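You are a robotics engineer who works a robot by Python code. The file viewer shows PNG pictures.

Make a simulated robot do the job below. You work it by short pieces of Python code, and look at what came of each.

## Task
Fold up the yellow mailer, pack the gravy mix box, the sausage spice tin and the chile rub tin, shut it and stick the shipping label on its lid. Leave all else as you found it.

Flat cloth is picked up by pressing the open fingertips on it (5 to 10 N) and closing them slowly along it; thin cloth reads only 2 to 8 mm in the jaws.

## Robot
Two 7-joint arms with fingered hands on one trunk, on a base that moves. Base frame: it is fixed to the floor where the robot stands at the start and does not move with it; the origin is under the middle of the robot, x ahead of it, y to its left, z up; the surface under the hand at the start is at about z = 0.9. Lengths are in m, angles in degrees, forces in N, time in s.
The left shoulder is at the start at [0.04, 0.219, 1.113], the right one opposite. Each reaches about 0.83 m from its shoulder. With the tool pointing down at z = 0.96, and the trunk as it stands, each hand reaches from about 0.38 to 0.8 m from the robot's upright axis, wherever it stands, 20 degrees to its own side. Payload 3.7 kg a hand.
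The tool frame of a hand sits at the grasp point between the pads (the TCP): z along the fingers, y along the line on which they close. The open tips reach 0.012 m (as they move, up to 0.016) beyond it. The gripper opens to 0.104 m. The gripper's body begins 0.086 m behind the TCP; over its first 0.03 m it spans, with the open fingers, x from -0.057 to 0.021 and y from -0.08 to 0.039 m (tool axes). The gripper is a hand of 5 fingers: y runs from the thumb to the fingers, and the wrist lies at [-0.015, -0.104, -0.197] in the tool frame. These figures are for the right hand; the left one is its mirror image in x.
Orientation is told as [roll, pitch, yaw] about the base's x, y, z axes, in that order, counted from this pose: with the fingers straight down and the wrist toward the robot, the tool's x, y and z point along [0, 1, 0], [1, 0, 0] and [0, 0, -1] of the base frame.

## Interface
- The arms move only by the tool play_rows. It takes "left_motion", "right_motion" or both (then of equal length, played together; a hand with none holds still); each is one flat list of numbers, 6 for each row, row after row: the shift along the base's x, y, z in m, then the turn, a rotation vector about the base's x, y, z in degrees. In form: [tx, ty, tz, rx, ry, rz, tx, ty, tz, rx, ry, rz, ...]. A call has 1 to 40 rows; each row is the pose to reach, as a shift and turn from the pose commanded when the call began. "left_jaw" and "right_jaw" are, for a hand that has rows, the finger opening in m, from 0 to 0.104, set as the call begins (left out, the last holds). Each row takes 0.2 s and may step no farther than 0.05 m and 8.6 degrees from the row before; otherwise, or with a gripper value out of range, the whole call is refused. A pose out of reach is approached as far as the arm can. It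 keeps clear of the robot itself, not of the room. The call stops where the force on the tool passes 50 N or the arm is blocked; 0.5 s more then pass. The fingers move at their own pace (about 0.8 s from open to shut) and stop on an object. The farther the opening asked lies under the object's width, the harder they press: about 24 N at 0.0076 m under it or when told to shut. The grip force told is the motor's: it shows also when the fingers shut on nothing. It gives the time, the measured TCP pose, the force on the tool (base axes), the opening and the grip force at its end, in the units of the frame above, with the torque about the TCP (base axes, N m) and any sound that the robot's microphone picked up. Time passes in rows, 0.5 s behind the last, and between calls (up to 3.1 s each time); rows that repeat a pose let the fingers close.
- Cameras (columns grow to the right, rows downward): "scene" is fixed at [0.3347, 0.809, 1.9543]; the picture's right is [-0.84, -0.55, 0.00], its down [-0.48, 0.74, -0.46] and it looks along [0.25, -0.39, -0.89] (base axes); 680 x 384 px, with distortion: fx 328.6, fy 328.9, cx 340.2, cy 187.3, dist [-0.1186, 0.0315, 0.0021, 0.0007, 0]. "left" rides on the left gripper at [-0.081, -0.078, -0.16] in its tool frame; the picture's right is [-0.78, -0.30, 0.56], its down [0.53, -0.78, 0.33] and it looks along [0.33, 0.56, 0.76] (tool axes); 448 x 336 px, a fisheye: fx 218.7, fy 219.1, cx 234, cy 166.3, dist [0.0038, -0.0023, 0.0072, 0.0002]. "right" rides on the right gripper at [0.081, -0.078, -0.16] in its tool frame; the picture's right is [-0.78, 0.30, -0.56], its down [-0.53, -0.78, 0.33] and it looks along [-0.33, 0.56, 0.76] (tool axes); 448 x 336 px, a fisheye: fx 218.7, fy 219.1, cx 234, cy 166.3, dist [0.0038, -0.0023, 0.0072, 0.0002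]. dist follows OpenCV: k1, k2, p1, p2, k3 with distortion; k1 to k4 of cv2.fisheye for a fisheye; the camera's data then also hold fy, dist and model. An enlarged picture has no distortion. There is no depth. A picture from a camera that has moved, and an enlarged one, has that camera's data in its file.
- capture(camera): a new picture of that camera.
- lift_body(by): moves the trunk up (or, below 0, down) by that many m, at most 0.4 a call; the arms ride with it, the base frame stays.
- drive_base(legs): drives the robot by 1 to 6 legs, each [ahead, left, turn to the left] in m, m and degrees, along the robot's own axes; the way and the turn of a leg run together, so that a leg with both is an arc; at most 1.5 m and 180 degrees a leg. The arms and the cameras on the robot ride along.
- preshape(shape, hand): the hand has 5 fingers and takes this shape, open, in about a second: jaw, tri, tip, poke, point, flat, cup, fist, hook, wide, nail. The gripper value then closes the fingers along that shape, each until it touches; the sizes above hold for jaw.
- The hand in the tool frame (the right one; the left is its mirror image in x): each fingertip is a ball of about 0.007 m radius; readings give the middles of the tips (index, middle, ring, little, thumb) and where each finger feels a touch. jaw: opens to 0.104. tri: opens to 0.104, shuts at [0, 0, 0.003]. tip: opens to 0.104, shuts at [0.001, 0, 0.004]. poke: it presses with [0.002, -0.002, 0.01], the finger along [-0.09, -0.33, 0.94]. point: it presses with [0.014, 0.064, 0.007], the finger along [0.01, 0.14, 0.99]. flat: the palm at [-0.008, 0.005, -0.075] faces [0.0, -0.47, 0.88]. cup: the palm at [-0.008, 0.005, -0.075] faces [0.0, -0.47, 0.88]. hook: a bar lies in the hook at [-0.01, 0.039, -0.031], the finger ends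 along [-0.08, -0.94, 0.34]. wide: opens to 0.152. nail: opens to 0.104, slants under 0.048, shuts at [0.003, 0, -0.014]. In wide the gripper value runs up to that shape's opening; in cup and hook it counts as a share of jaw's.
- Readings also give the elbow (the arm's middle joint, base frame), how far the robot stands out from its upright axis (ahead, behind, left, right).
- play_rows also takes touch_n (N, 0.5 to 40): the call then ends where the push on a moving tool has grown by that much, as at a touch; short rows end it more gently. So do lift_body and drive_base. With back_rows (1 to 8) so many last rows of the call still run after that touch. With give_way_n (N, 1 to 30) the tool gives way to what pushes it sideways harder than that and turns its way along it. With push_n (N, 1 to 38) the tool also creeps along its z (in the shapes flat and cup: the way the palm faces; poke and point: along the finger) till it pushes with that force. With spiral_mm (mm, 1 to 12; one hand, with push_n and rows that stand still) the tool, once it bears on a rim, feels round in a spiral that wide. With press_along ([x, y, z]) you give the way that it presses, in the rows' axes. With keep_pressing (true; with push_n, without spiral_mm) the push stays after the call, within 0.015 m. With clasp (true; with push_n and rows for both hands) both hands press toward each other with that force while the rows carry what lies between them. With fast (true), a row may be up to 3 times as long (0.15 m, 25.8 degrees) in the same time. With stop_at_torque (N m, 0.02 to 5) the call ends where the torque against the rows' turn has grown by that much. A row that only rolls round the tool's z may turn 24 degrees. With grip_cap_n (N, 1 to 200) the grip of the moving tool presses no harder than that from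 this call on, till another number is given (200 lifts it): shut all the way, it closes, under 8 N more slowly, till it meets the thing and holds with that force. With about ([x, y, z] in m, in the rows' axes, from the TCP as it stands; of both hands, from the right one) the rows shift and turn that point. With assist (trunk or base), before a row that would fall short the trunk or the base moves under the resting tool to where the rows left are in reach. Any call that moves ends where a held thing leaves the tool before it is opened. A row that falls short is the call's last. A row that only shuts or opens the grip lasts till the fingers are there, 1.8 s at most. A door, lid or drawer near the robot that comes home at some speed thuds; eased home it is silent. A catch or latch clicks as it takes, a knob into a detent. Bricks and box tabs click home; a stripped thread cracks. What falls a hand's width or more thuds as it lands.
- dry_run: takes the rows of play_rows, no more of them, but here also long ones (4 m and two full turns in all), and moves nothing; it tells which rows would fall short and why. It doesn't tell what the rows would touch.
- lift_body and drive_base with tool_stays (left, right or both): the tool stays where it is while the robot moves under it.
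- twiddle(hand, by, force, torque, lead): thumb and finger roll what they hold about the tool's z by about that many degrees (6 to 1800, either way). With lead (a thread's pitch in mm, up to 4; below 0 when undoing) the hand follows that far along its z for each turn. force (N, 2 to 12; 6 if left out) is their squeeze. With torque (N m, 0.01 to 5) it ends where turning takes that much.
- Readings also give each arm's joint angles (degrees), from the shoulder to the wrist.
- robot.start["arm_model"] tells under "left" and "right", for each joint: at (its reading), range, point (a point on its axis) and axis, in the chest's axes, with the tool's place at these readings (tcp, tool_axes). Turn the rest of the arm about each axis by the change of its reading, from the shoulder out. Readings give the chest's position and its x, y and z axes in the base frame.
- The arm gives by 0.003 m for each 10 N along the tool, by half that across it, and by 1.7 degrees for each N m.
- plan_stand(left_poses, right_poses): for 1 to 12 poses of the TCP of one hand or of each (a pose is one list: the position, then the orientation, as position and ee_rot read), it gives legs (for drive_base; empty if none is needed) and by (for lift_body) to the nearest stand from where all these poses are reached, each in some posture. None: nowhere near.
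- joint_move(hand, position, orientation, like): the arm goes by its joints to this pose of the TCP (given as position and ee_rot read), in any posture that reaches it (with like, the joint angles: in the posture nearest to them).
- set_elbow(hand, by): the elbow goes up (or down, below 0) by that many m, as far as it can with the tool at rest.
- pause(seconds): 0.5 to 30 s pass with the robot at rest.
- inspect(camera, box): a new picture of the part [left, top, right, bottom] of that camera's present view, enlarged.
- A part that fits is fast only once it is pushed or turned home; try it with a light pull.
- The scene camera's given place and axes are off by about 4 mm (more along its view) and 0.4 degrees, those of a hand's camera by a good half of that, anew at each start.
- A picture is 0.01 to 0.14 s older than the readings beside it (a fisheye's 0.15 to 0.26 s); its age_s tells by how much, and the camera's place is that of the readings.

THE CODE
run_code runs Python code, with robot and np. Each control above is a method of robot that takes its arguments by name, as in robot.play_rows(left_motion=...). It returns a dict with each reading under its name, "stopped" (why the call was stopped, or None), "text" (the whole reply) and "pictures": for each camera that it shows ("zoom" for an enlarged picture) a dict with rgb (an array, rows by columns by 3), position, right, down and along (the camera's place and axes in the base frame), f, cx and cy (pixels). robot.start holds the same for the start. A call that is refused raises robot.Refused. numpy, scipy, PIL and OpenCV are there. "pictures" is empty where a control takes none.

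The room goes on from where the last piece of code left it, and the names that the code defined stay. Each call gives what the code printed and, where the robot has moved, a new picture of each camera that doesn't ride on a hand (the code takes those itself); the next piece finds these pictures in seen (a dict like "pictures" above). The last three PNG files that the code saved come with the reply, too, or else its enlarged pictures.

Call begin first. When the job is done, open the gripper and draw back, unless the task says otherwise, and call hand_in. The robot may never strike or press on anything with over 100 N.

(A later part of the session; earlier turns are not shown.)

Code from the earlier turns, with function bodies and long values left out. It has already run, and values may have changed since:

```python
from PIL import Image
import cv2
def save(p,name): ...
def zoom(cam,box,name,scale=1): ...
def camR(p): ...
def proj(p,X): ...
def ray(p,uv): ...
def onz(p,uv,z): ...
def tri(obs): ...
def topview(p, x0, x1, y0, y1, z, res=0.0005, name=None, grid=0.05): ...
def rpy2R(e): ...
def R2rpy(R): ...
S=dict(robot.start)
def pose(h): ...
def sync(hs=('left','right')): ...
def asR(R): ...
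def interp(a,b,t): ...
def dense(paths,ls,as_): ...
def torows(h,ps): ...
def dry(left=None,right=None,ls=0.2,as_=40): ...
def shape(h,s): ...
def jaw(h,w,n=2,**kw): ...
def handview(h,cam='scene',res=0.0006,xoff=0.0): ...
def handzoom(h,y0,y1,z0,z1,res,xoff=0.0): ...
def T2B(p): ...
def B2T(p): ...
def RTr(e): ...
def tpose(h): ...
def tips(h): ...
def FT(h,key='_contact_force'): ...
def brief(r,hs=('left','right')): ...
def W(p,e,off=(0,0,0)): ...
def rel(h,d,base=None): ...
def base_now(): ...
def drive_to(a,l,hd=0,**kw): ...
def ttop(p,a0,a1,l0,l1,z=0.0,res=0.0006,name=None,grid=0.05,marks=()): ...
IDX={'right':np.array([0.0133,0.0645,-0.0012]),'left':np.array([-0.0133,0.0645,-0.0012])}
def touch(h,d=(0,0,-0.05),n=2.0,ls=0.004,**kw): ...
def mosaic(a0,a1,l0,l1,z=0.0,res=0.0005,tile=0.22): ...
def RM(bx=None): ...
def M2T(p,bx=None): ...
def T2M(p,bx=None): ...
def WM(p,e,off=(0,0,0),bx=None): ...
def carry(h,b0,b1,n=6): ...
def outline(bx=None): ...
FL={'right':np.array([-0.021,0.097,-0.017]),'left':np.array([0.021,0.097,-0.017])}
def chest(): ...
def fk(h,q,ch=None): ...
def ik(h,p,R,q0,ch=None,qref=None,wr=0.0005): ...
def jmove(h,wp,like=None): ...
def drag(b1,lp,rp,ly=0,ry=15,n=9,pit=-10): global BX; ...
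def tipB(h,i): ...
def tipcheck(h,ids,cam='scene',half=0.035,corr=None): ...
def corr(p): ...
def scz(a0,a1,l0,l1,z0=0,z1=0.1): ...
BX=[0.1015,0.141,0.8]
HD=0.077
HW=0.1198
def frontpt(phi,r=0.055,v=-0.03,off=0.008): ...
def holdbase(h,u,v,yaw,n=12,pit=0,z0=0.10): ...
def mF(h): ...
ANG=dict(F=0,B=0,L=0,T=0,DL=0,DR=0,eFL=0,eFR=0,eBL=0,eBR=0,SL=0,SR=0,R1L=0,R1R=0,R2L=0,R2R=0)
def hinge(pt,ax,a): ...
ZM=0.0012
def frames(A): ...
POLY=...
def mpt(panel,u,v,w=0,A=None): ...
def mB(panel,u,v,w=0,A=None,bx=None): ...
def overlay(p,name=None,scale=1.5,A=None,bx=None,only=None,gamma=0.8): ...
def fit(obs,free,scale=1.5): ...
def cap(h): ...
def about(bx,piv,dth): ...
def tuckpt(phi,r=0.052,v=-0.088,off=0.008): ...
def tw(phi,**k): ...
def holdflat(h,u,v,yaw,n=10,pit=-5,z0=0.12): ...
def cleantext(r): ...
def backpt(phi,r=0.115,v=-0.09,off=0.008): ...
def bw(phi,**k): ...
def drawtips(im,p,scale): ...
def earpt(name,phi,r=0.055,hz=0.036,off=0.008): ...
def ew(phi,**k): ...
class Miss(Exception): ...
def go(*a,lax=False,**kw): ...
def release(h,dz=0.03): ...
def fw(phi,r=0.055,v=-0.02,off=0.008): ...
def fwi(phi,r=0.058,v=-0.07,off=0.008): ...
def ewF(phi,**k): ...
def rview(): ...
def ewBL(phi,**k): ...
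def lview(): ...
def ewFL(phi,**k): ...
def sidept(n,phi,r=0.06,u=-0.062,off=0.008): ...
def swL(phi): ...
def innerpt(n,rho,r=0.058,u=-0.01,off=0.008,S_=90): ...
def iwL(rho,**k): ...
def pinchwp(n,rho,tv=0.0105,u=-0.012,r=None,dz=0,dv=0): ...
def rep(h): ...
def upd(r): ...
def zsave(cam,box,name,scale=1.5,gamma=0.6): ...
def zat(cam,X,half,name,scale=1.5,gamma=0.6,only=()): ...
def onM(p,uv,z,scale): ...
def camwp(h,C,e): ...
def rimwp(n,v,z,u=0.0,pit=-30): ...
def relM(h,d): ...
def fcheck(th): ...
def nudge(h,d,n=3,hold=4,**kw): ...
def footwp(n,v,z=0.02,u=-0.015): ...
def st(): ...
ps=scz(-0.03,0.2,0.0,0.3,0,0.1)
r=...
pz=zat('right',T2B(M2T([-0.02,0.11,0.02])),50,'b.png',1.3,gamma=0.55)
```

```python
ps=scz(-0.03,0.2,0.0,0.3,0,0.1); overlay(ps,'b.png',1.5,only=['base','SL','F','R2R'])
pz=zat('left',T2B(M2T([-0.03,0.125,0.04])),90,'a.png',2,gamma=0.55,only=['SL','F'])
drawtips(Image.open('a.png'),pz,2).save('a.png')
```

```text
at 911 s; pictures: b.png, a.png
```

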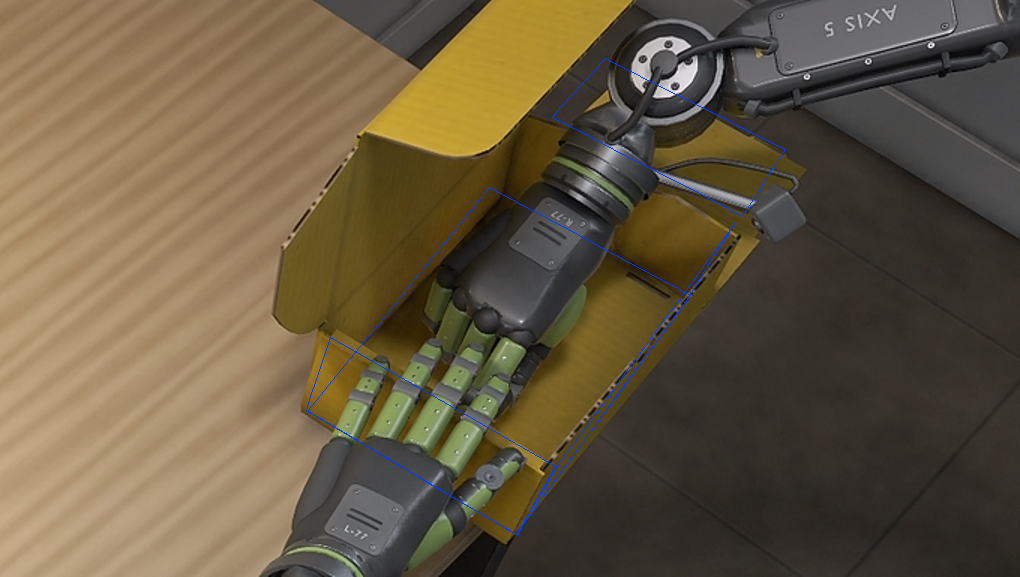

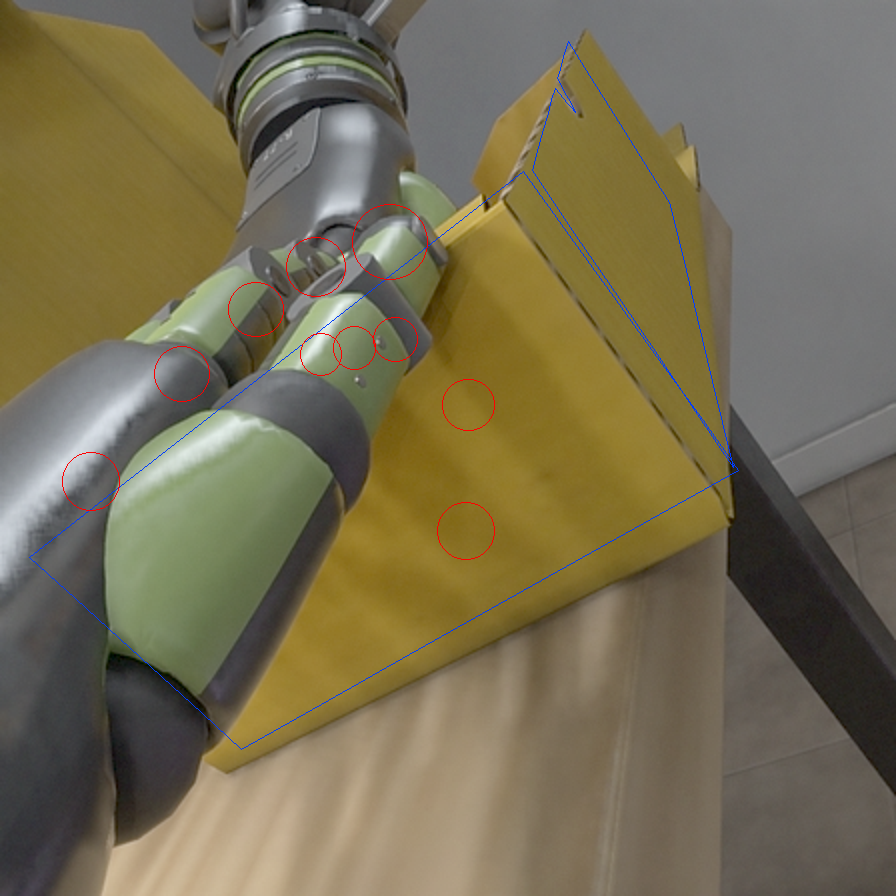

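```python
KNOWN=('time_s','left_','right_','trunk tr','robot x','stands out','chest ','left joints allow','right joints allow','stops so far','stopped in row')
LOG=[]
_upd2=upd
def upd(r):
    ex=[l for l in r['text'].split('\n') if l and not l.startswith(KNOWN)]
    if ex and not r.get('stopped'): LOG.append((r.get('time_s'),ex)); print('  >>',ex)
    return _upd2(r)
r=nudge('right',(0,0.002,0)); st()
r=nudge('right',(0,-0.03,0.003),n=6); st()
pz=zat('right',T2B(M2T([-0.02,0.11,0.02])),50,'a.png',1.3,gamma=0.55)
r=nudge('left',(0,0,0.022),n=10); st()
r=nudge('left',(0,0,0.02),n=5); st()
go(right=[footwp('L',0.03,0.09,u=-0.01)],quiet=True,hold=3)
pz=zat('right',T2B(M2T([-0.02,0.11,0.02])),60,'b.png',1.6,gamma=0.55)
```

```text
L [-3.93, 3.66, 28.0] R [0.37, -4.12, 0.9] [-0.0142  0.1113  0.0194] [-0.0006  0.0877  0.0881]
L [-3.33, 2.82, 27.76] R [0.1, -0.05, -0.3] [-0.0143  0.0837  0.019 ] [-0.0008  0.0877  0.0876]
L [-0.73, 1.59, 3.64] R [0.13, -0.0, -0.07] [-0.0132  0.0856  0.0196] [-0.0002  0.086   0.0875]
L [0.22, 0.17, -0.12] R [-0.07, -0.1, 0.08] [-0.0133  0.0855  0.0192] [0.0005 0.0853 0.1051]
at 923 s; pictures: scene, a.png, b.png
```

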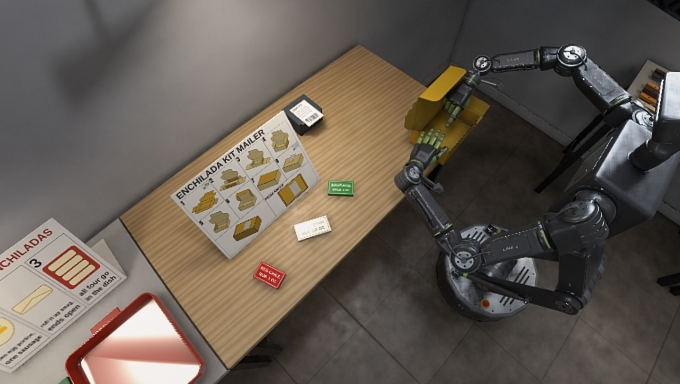

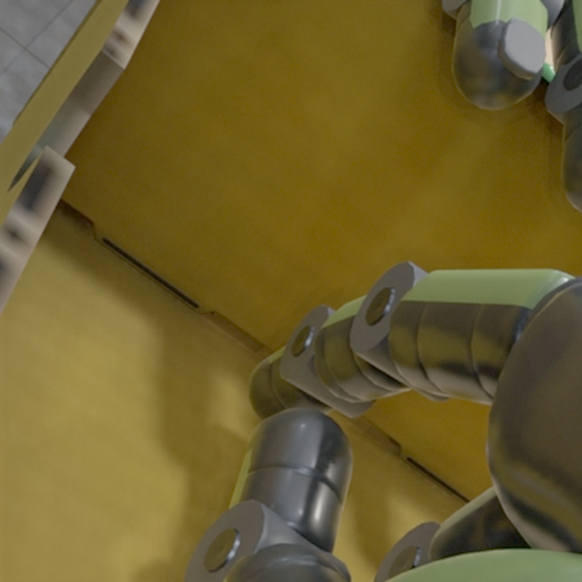

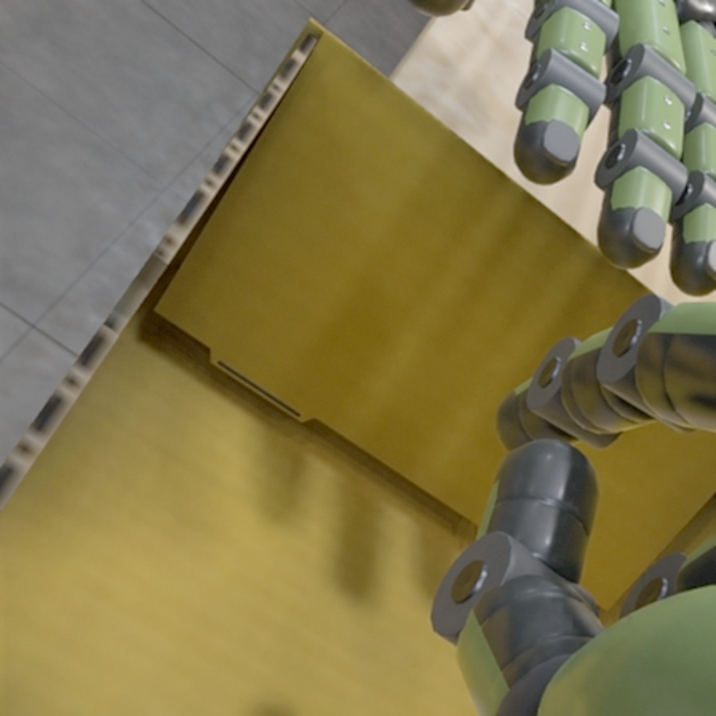

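```python
go(left=[rel('left',(-0.03,0.08,0.05))],quiet=True)
go(right=[WM([-0.02,-0.02,0.13],[0,-15,80],IDX['right']),WM([-0.06,-0.2,0.16],[0,-10,60],IDX['right'])],quiet=True)
ANG.update(SL=86,R1L=68,R2L=88,F=89)
ps=scz(-0.03,0.2,-0.13,0.3,0,0.2); overlay(ps,'b.png',1.5)
```

```text
at 927 s; pictures: scene, b.png
```

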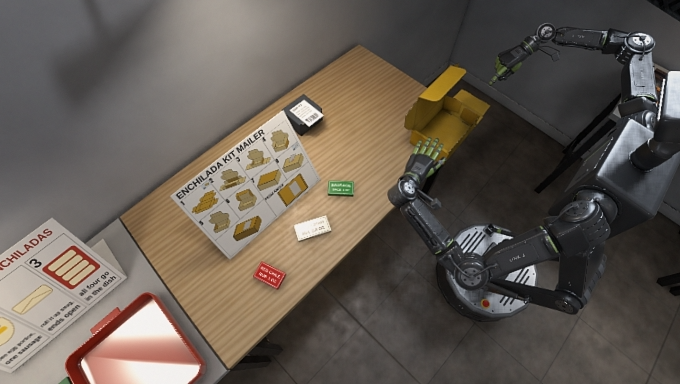

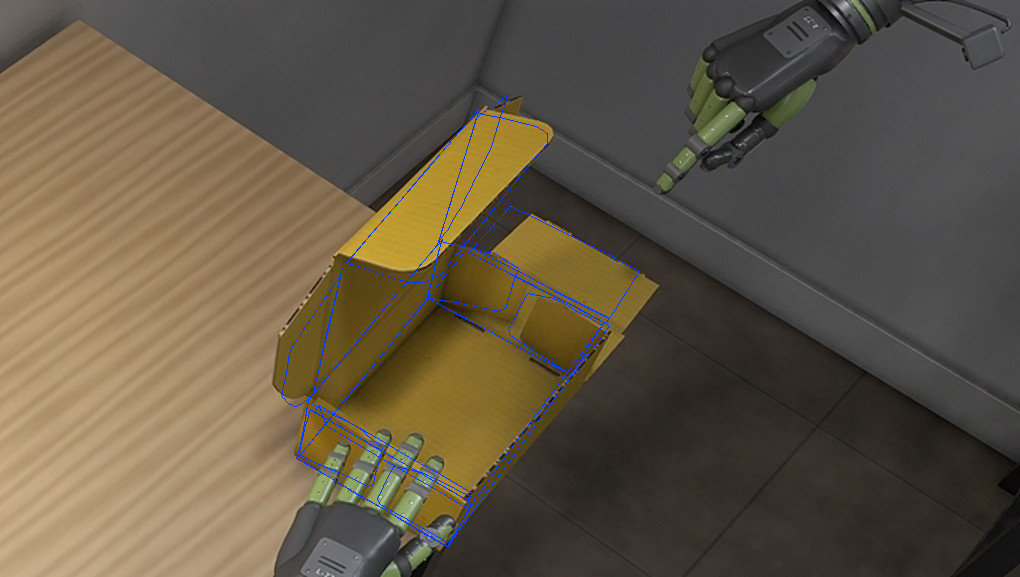

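```python
fit([(ps,'R2R',.071,-.2783,(532,214)),(ps,'R2R',-.071,-.2783,(659,285)),(ps,'base',HD+0.001,HW+0.002,(295,458)),(ps,'base',.0405,-.1135,(468,322)),(ps,'base',-.0405,-.1135,(545,366)),(ps,'L',.305,.1098,(337,255)),(ps,'DL',.2735,.1768,(279,336)),(ps,'F',-.1535,-.1175,(611,331))],['a','l','t','B','F'])
wp=camwp('right',[-0.03,-0.215,0.20],[0,25,40]); print(B2T(wp[0]).round(3),T2M(B2T(wp[0])).round(3))
wp=camwp('right',[-0.05,-0.225,0.23],[0,25,30]); print(B2T(wp[0]).round(3),T2M(B2T(wp[0])).round(3))
r=dry(right=[WM([-0.04,-0.27,0.12],[0,10,35]),wp])
if 'every row' in r['text']:
    go(right=[WM([-0.04,-0.27,0.12],[0,10,35]),wp],hold=2)
    pr=cap('right'); overlay(pr,'a.png',1.5)
    def mtop(p,u0,u1,v0,v1,z,res):
        U,V=np.meshgrid(np.arange(u1,u0,-res),np.arange(v1,v0,-res),indexing='ij')
        uv=proj(p,T2B(M2T(np.c_[U.ravel(),V.ravel(),np.full(U.size,z)]))).reshape(*U.shape,2).astype(np.float32)
        im=cv2.remap(p['rgb'].astype(np.uint8),uv[...,0],uv[...,1],cv2.INTER_CUBIC); return np.clip(255*(im/255.)**0.7,0,255).astype(np.uint8)
    p1=zat('right',T2B(M2T([-0.045,-0.24,0.0])),62,'c.png',1.5)
    Image.fromarray(mtop(p1,-0.085,-0.01,-0.29,-0.185,0.0025,0.0001)).save('b.png')
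```

```text
{'a': 0.061, 'l': 0.1525, 't': 3.3595, 'B': 81.7763, 'F': 90.5874} res mm [-0.1, -0.9, -1.2, -1.1, 1.2, -3.5, 2.2, 2.3, -1.5, 2.2, -1.6, 1.2, 1.3, -0.1, -0.2, 0.3]
[ 0.101 -0.121  0.022] [ 0.024 -0.275  0.022]
[ 0.071 -0.141  0.052] [-0.007 -0.294  0.052]
every row is in reach
right fingertips at the last pose, as now bent (base frame): [[0.417, -0.339, 0.926], [0.389, -0.375, 1.007], [0.394, -0.39, 1.013], [0.401, -0.4, 1.017], [0.399, -0.342, 0.964]]
right p [0.0699, -0.1413, 0.0546] r [-0.0, 25.4, 33.6] F [-0.2, 0.6, 0.2] idx [0.1095, -0.0983, 0.0271] w 0.0959 g 0.0
at 929 s; pictures: scene, a.png, c.png, b.png
```

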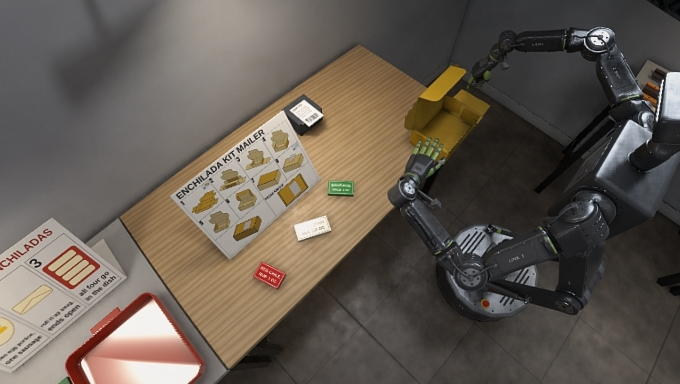

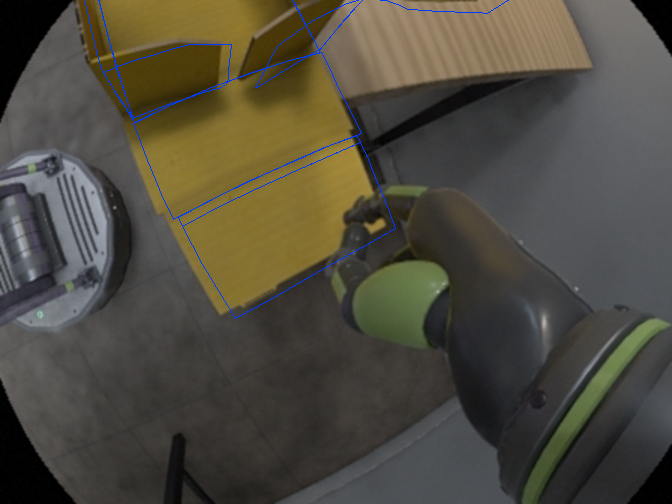

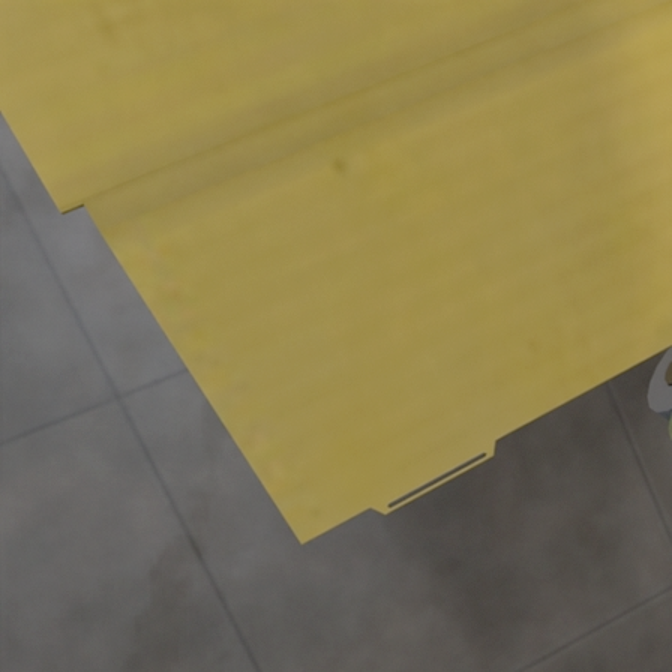

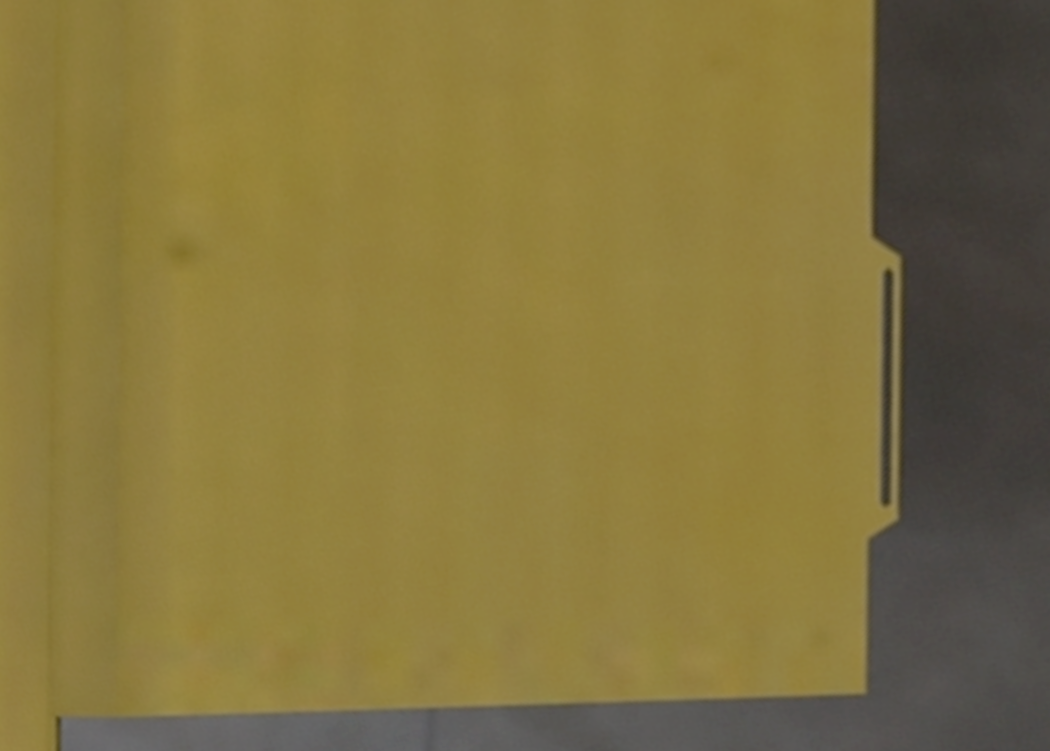

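```python
go(right=[rel('right',(0,0,0.06)),W([0.0,-0.18,0.2],[0,-15,45],IDX['right'])],left=[WM([-0.05,0.2,0.17],[0,-10,-70]),WM([-0.05,0.2,0.17],[0,-10,-70])],quiet=True)
r=drive_to(-0.44,0.15,0)
for sh in('tri','tip'):
    shape('left',sh); jaw('left',0.01,n=4,quiet=True); print(sh,S['left_fingertips'])
    p,R=pose('left'); q=cap('right'); X=p+R@np.array([0,0.005,-0.03])
    zat('left',X,60,sh+'.png',1.2,gamma=0.55)
sync()
```

```text
base [-0.439  0.149 -0.3  ] None
tri [[-0.009, 0.0122, 0.0035], [0.0094, 0.0125, 0.0039], [0.0254, -0.0069, -0.0553], [0.0368, -0.0074, -0.0608], [0.0002, -0.0127, 0.0035]]
tip [[-0.0006, 0.0112, 0.0041], [0.0087, -0.0044, -0.0469], [0.0254, -0.0069, -0.0553], [0.0359, -0.0081, -0.061], [-0.0002, -0.0121, 0.0028]]
at 941 s; pictures: scene, tri.png, tip.png
```

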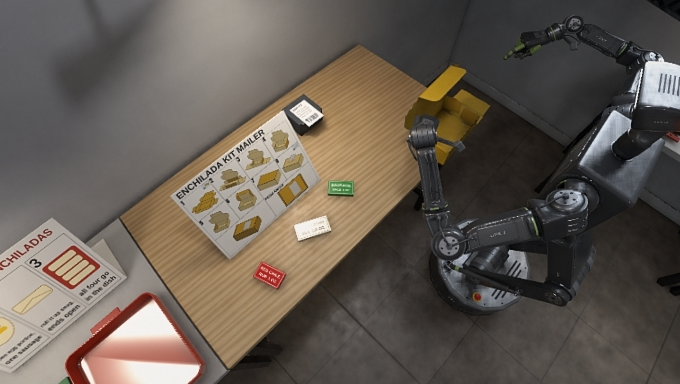

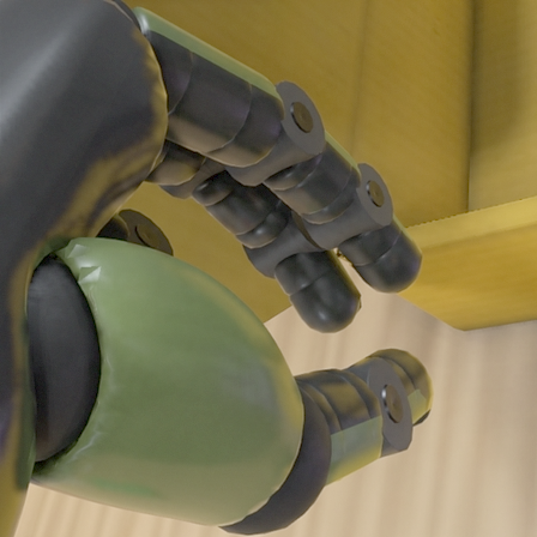

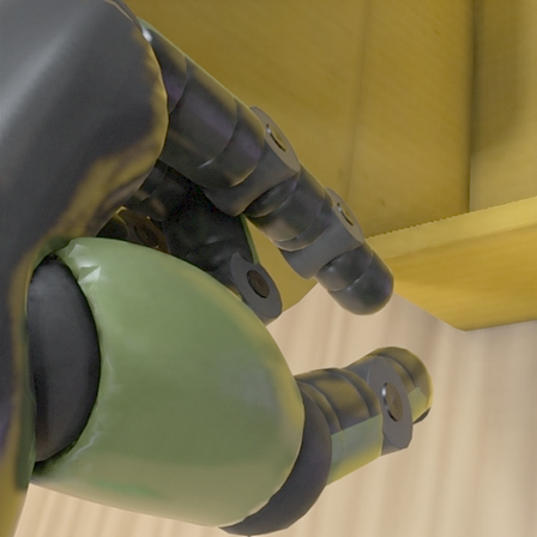

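```python
shape('left','tri'); jaw('left',0.046,n=3,quiet=True); sync()
def triwp(n,z,v=0.117,u=-0.012,pit=-8):
    s=1 if n=='L' else -1
    return WM([u,s*v,z],[0,pit,-s*90],(0,0,0.0035))
def lidhook(n,B,v=0.157,sl=0.075,off=0.009):
    s=1 if n=='L' else -1; h='left' if n=='L' else 'right'
    return WM(mpt('D'+n,0.154+sl,s*v,-off,dict(ANG,B=B)),[0,-30,-s*78],IDX[h])
PR=[WM([0.05,-0.24,0.16],[0,-30,70],IDX['right']),lidhook('R',76,v=0.21),lidhook('R',76)]
r=dry(right=PR+[lidhook('R',90)]); assert 'every row' in r['text']
go(left=[triwp('L',0.12),triwp('L',0.055)],ls=0.015,quiet=True)
go(left=[(None,None)]*5,left_jaw=0.02,grip_cap_n=5,quiet=True); rep('left')
go(right=PR,quiet=True)
for B in (82,86,89):
    go(right=[lidhook('R',B)],ls=0.003,hold=3,quiet=True); print(B,mF('right'))
ps=scz(-0.03,0.2,-0.05,0.3,0,0.22); overlay(ps,'a.png',1.5,A=dict(ANG,B=89))
```

```text
right hand would fall short: row 2, 3 (row 2: the arm is stretched; short by 0.02 m and 2.0 degrees; another posture of the arm reaches the last pose; with assist the robot looks for a place from which the rows are in reach)
right fingertips at the last pose, as now bent (base frame): [[0.477, -0.251, 1.05], [0.468, -0.342, 1.065], [0.482, -0.353, 1.067], [0.492, -0.359, 1.072], [0.459, -0.288, 1.057]]
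Traceback (most recent call last):
  File "code108", line 10, in <module>
    r=dry(right=PR+[lidhook('R',90)]); assert 'every row' in r['text']
                                              ^^^^^^^^^^^^^^^^^^^^^^^^
AssertionError
at 944 s; pictures: scene
```

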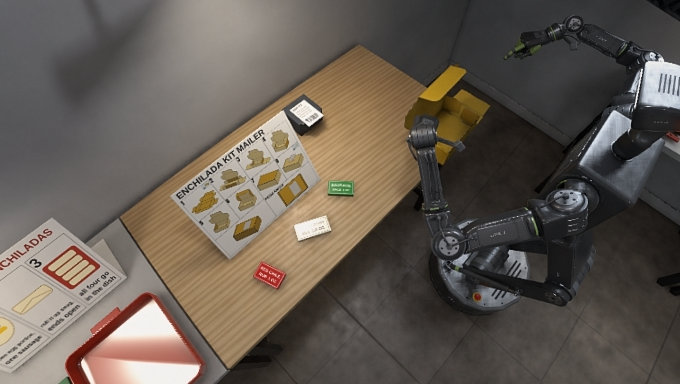

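```python
r=drive_to(-0.405,0.12,0)
r=dry(right=PR+[lidhook('R',90)]); assert 'every row' in r['text']
go(left=[triwp('L',0.12),triwp('L',0.055)],ls=0.015,quiet=True)
go(left=[(None,None)]*5,left_jaw=0.02,grip_cap_n=5,quiet=True); rep('left')
go(right=PR,quiet=True)
for B in (82,86,89):
    go(right=[lidhook('R',B)],ls=0.003,hold=3,quiet=True); print(B,mF('right'))
ps=scz(-0.03,0.2,-0.05,0.3,0,0.22); overlay(ps,'a.png',1.5,A=dict(ANG,B=89))
```

```text
base [-0.404  0.125 -0.5  ] None
every row is in reach
right fingertips at the last pose, as now bent (base frame): [[0.475, -0.251, 1.052], [0.466, -0.343, 1.067], [0.48, -0.353, 1.07], [0.49, -0.359, 1.074], [0.458, -0.288, 1.06]]
0.0189 1.1 [-0.16, -0.04, -0.06] [[0.103, 0.057], [0.103, 0.057], [0.131, 0.115], [0.134, 0.053]] []
82 [0.1, -0.24, -0.04]
86 [-0.03, -0.29, -0.21]
89 [0.32, 0.02, -0.22]
at 958 s; pictures: scene, a.png
```

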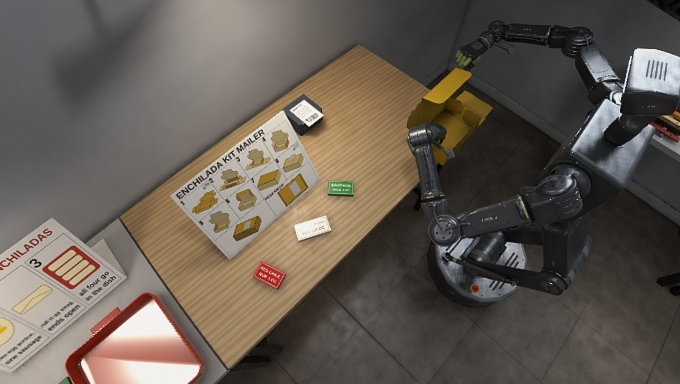

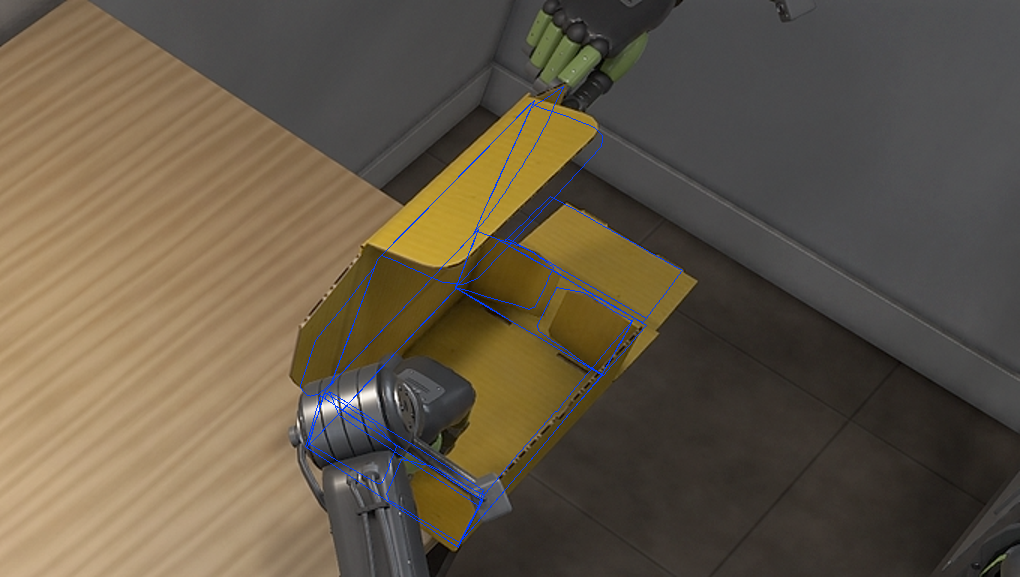

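```python
go(left=[(None,None)]*8,left_jaw=0.004,grip_cap_n=4,quiet=True); rep('left')
go(right=[relM('right',(-0.009,0,0))],ls=0.002,hold=3,quiet=True); print(mF('right'))
go(left=[(None,None)]*8,left_jaw=0.0,grip_cap_n=14,quiet=True); rep('left')
ps=scz(-0.03,0.2,-0.05,0.3,0,0.22); overlay(ps,'a.png',1.5,A=dict(ANG,B=89))
for i in range(8):
    r=nudge('left',(0,0,-0.003)); rep('left')
    if mF('left')[2]>27: break
print(S.get('left_touch'))
pz=zat('left',T2B(M2T([-0.04,0.12,0.07])),50,'b.png',1.5,gamma=0.55)
```

```text
0.0123 4.5 [0.09, 0.08, 0.23] [[0.107, 0.054], [0.107, 0.055], [0.133, 0.118], [0.131, 0.053]] [0, 1, 4]
[0.08, 0.18, -0.31]
0.0089 14.7 [-0.18, -0.04, -0.08] [[0.109, 0.055], [0.109, 0.055], [0.132, 0.12], [0.129, 0.054]] [0, 1, 4]
0.008 14.1 [0.78, 0.65, 2.09] [[0.109, 0.054], [0.108, 0.054], [0.132, 0.119], [0.129, 0.053]] [0, 1, 4]
0.008 13.9 [-0.05, 1.11, 5.69] [[0.11, 0.055], [0.108, 0.054], [0.132, 0.119], [0.129, 0.053]] [0, 1, 4]
0.0078 14.5 [-0.95, 2.26, 10.03] [[0.11, 0.054], [0.108, 0.053], [0.131, 0.118], [0.126, 0.051]] [0, 1, 4]
0.008 14.3 [-1.51, 2.93, 15.61] [[0.11, 0.053], [0.109, 0.052], [0.132, 0.117], [0.127, 0.05]] [0, 1, 4]
0.0084 13.2 [-0.77, 2.73, 17.9] [[0.11, 0.052], [0.109, 0.051], [0.132, 0.116], [0.127, 0.049]] [0, 1, 4]
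0.008 14.2 [-0.71, 2.64, 18.42] [[0.111, 0.05], [0.109, 0.048], [0.133, 0.114], [0.128, 0.046]] [0, 1, 4]
  >> ['heard: click, click']
['heard: click, click'] None
0.0081 13.5 [-1.36, 2.52, 21.96] [[0.111, 0.048], [0.109, 0.048], [0.133, 0.113], [0.128, 0.046]] [0, 1, 2, 4]
0.0081 13.8 [-2.49, 4.28, 27.33] [[0.111, 0.048], [0.11, 0.047], [0.133, 0.114], [0.128, 0.045]] [0, 1, 2, 4]
[[-0.0082, 0.0042, 0.0033], [0.0087, 0.0041, 0.002], [0.0292, 0.0078, -0.0351], None, [-0.0009, -0.0055, 0.0033]]
at 976 s; pictures: scene, a.png, b.png
```

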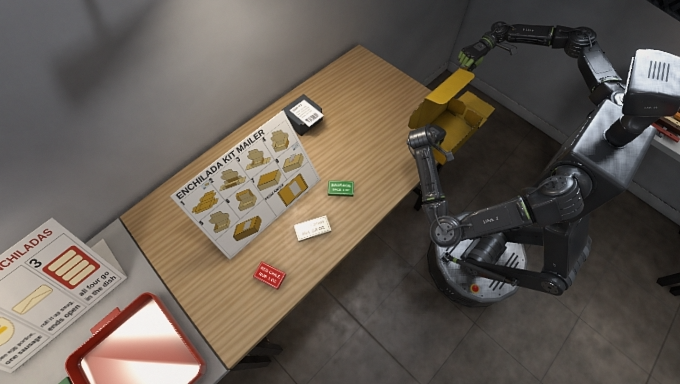

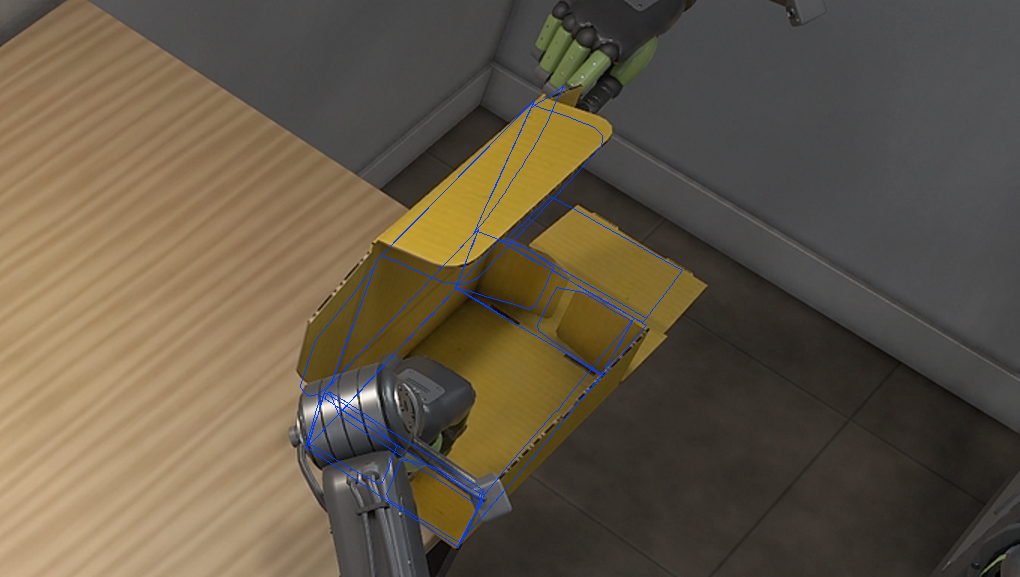

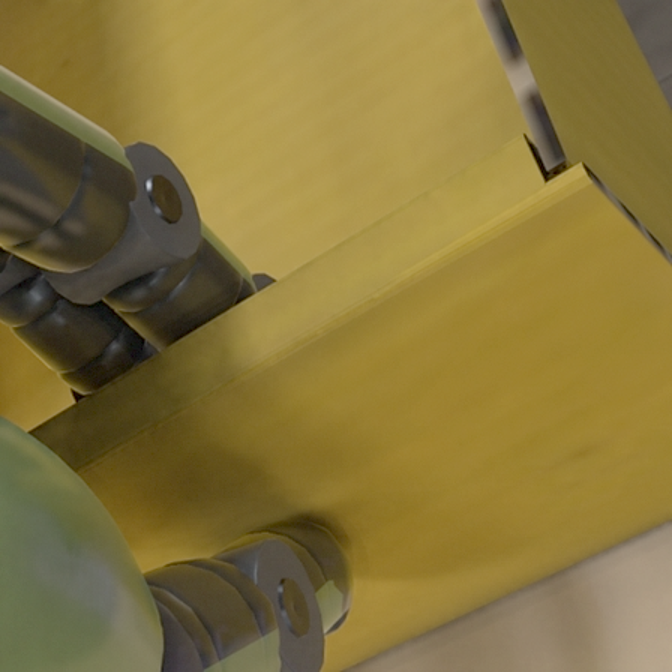

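```python
go(right=[relM('right',(0.02,0,0)),relM('right',(0.02,-0.07,0))],ls=0.01,quiet=True)
upd(robot.pause(seconds=10))
r=nudge('left',(0,0,0.0),n=1,hold=4,left_jaw=0.03); rep('left')
r=nudge('left',(0,0,0.024),n=8); rep('left')
r=nudge('left',(0,0,0.07),n=6,hold=1)
go(left=[WM([-0.06,0.24,0.17],[0,-10,-70])],right=[WM([-0.02,-0.22,0.17],[0,-20,70],IDX['right'])],quiet=True)
go(right=[WM([-0.03,-0.08,0.15],[0,-15,75],IDX['right'])],quiet=True,hold=2)
ANG.update(SL=90,R1L=90,R2L=90,B=87)
pz=zat('right',T2B(M2T([-0.0,0.11,0.02])),50,'a.png',1.6,gamma=0.55)
go(right=[WM([-0.06,-0.2,0.17],[0,-15,60],IDX['right'])],quiet=True,hold=2)
ps=scz(-0.03,0.2,-0.13,0.3,0,0.2); overlay(ps,'b.png',1.5)
```

```text
0.0296 0.0 [0.15, 0.46, 1.41] [[0.097, 0.05], [0.097, 0.05], [0.135, 0.103], [0.142, 0.045]] [2]
  >> ['heard: click, click']
['heard: click, click'] None
0.0296 0.1 [-0.1, -0.02, -0.14] [[0.096, 0.057], [0.096, 0.057], [0.134, 0.111], [0.141, 0.052]] []
at 1002 s; pictures: scene, a.png, b.png
```

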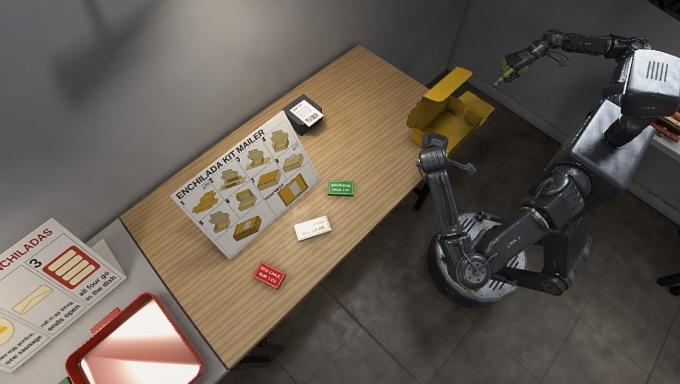

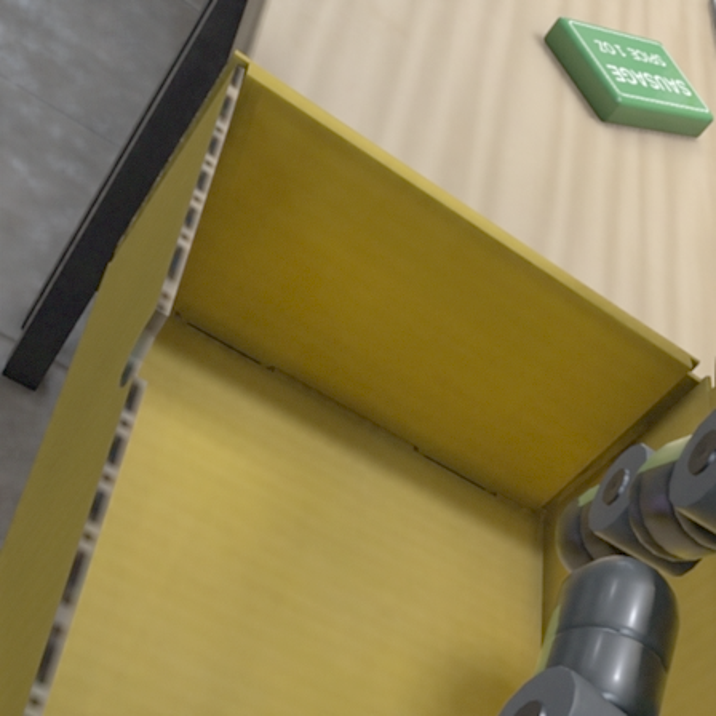

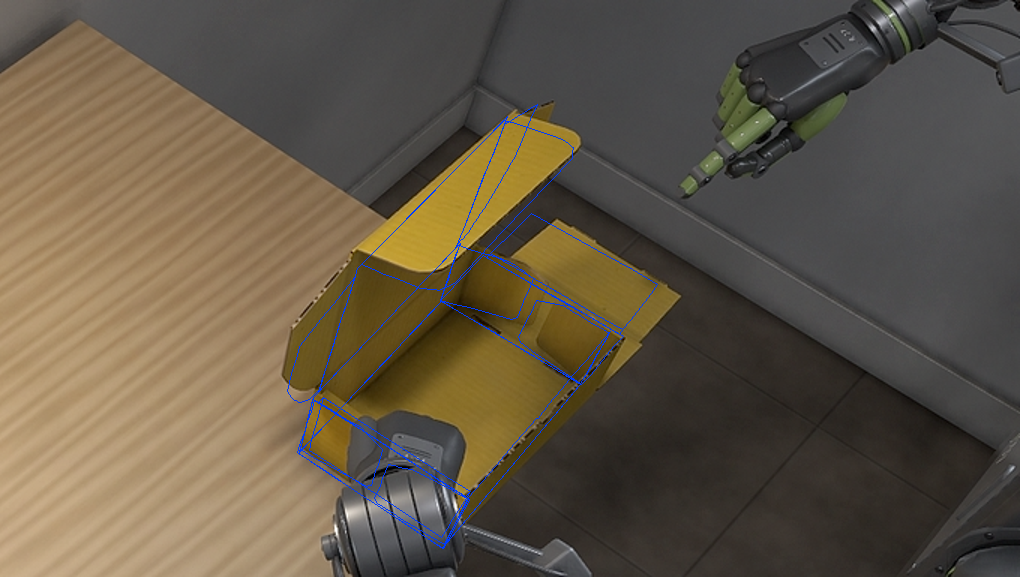

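```python
fit([(ps,'R2R',.071,-.2783,(557,219)),(ps,'R2R',-.071,-.2783,(681,295)),(ps,'base',HD+0.001,HW+0.002,(298,449)),(ps,'base',.0405,-.1135,(487,327)),(ps,'base',-.0405,-.1135,(564,373)),(ps,'L',.305,.1098,(355,250)),(ps,'DL',.2735,.1768,(291,325)),(ps,'F',-.1535,-.1175,(622,338))],['a','l','t','B','F'])
shape('left','flat'); sync(['left'])
go(left=[WM([-0.01,0.06,0.15],[0,5,-75],FL['left'])],quiet=True)
holdflat('left',0.008,-0.015,-78,n=12,pit=7,z0=0.11)
def ew(phi,**k): return WM(earpt('eBR',phi,**k),[0,-28,np.interp(phi,[0,60,110],[95,88,80])],IDX['right'])
P=[WM([0.03,-0.2,0.10],[0,-28,80],IDX['right']),ew(62,off=0.015)]
r=dry(right=P+[ew(p) for p in (80,100,116)]); assert 'every row' in r['text']
go(right=P,quiet=True)
go(right=[ew(p) for p in (75,90,100,108,114)],ls=0.004,hold=3,quiet=True); print(mF('right'))
upd(robot.pause(seconds=10))
go(right=[ew(p) for p in (100,85,70)]+[ew(65,off=0.03),WM([0.0,-0.25,0.12],[0,-25,65],IDX['right'])],ls=0.01,hold=2,quiet=True)
ANG.update(eBR=90,eFR=88)
overlay(rview(),'b.png',1.5,only=['F','eFR','eBR','B','base'])
overlay(cap('left'),'c.png',2)
```

```text
{'a': 0.0545, 'l': 0.1458, 't': -0.2647, 'B': 83.5807, 'F': 92.8543} res mm [1.6, 0.5, -0.1, 1.0, 4.6, -2.8, 0.5, -0.6, -5.8, 0.7, -2.3, 1.0, 1.0, 1.8, 0.6, -1.1]
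    left_touch: [-, [0.0104, 0.109, -0.018], -, -, -]
left p [0.0225, 0.221, -0.0054] r [0.3, 4.8, -78.0] F [-1.1, 1.3, 9.1] idx [0.0311, 0.1222, 0.0106] w 0.0 g 0.2
every row is in reach
right fingertips at the last pose, as now bent (base frame): [[0.416, -0.193, 0.942], [0.403, -0.284, 0.959], [0.416, -0.294, 0.962], [0.427, -0.301, 0.966], [0.396, -0.229, 0.95]]
[-0.34, -0.49, 0.32]
at 1033 s; pictures: scene, b.png, c.png
```

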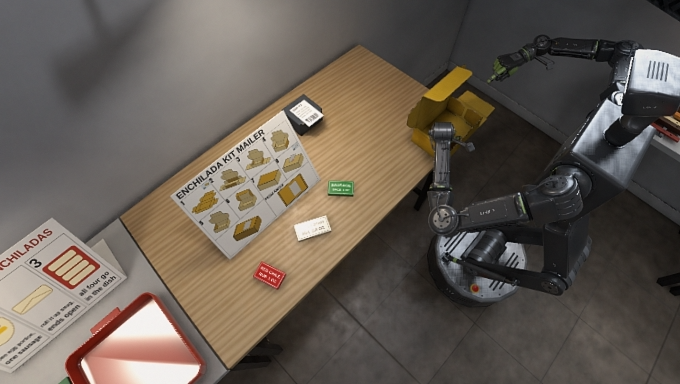

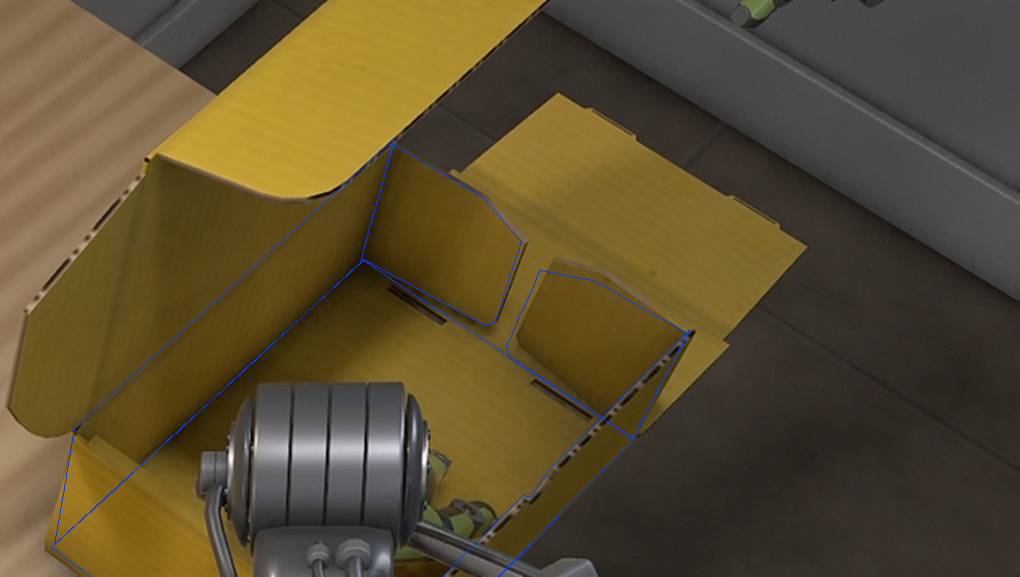

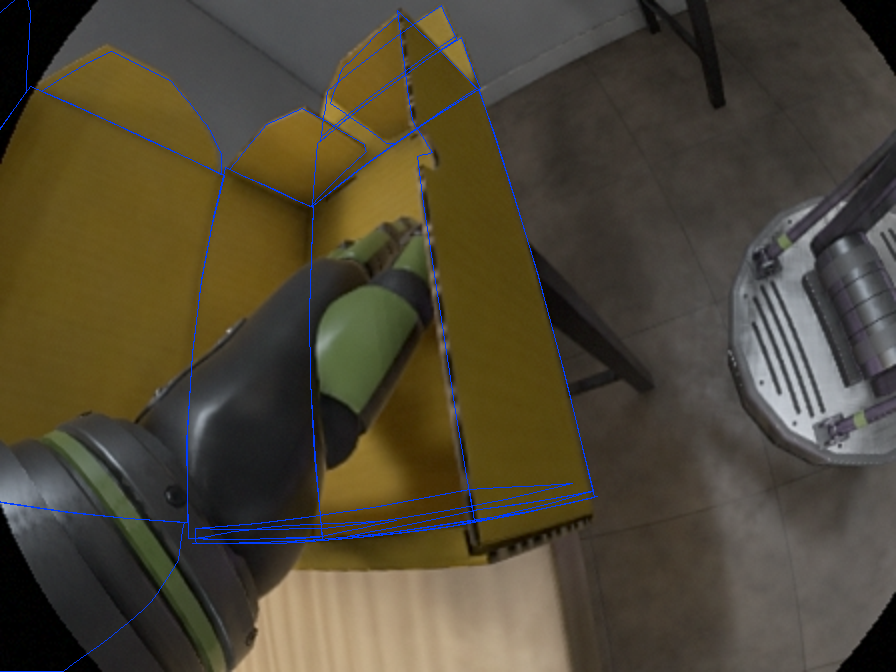

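```python
st()
print(BX, ANG)
p=scz(-0.1,0.35,-0.2,0.35,0,0.2)
```

```text
L [-0.31, -0.14, 12.02] R [-0.16, -0.02, 0.18] [-0.0016 -0.2491  0.1201] [ 0.0013 -0.0297  0.0075]
[0.05449856207621875, 0.14579757979971528, -0.2647376895299684] {'F': 92.85426304059357, 'B': 83.58071386089848, 'L': 2.519555265443309, 'T': 79.0, 'DL': 0.0, 'DR': 0.0, 'eFL': 88.0, 'eFR': 88, 'eBL': 93.0, 'eBR': 90, 'SL': 90.0, 'SR': 0.0, 'R1L': 90.0, 'R1R': 0.0, 'R2L': 90.0, 'R2R': 0.0}
at 1033 s; pictures: 719_zoom.png
```

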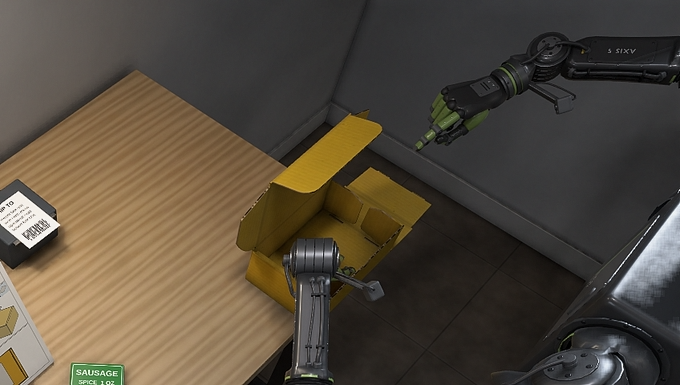

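```python
print(POLY, ZM)
pr=cap('right'); overlay(pr,'a.png',2,only=['F','B','eFR','eBR','SR','R2R'])
pl=cap('left'); overlay(pl,'b.png',2,only=[])
ps=zat('scene',T2B(M2T([0,-0.12,0.04])),40,'c.png',1.5,only=[])
```

```text
{'base': [(-0.077, -0.1198), (-0.077, 0.1198), (0.077, 0.1198), (0.077, -0.1198)], 'F': [(-0.077, -0.1175), (-0.1535, -0.1175), (-0.1535, -0.01), (-0.1435, 0), (-0.1535, 0.01), (-0.1535, 0.1175), (-0.077, 0.1175)], 'B': [(0.077, -0.1175), (0.154, -0.1175), (0.154, 0.1175), (0.077, 0.1175)], 'L': [(0.154, -0.1098), (0.305, -0.1098), (0.305, 0.1098), (0.154, 0.1098)], 'T': [(0.305, -0.1045), (0.357, -0.1045), (0.369, -0.099), (0.3745, -0.087), (0.3745, 0.087), (0.369, 0.099), (0.357, 0.1045), (0.305, 0.1045)], 'DL': [(0.156, 0.1098), (0.16, 0.128), (0.175, 0.147), (0.195, 0.162), (0.219, 0.1768), (0.2735, 0.1768), (0.2965, 0.1098)], 'eBL': [(0.08, 0.1175), (0.08, 0.186), (0.085, 0.1902), (0.136, 0.1902), (0.148, 0.166), (0.151, 0.1175)], 'eFL': [(-0.08, 0.1175), (-0.08, 0.186), (-0.085, 0.1902), (-0.136, 0.1902), (-0.148, 0.166), (-0.151, 0.1175)], 'SL': [(-0.078, 0.1198), (-0.078, 0.1973), (0.078, 0.1973), (0.078, 0.1198)], 'R1L': [(-0.074, 0.1973), (-0.074, 0.2043), (0.074, 0.2043), (0.074, 0.1973)], 'R2L': [(-0.074, 0.2043), (-0.071, 0.2783), (0.071, 0.2783), (0.074, 0.2043)], 'DR': [(0.156, -0.1098), (0.16, -0.128), (0.175, -0.147), (0.195, -0.162), (0.219, -0.1768), (0.2735, -0.1768), (0.2965, -0.1098)], 'eBR': [(0.08, -0.1175), (0.08, -0.186), (0.085, -0.1902), (0.136, -0.1902), (0.148, -0.166), (0.151, -0.1175)], 'eFR': [(-0.08, -0.1175), (-0.08, -0.186), (-0.085, -0.1902), (-0.136, -0.1902), (-0.148, -0.166), (-0.151, -0.1175)], 'SR': [(-0.078, -0.1198), (-0.078, -0.1973), (0.078, -0.1973), (0.078, -0.1198)], 'R1R': [(-0.074, -0.1973), (-0.074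, -0.2043), (0.074, -0.2043), (0.074, -0.1973)], 'R2R': [(-0.074, -0.2043), (-0.071, -0.2783), (0.071, -0.2783), (0.074, -0.2043)]} 0.0012
at 1033 s; pictures: a.png, b.png, c.png
```

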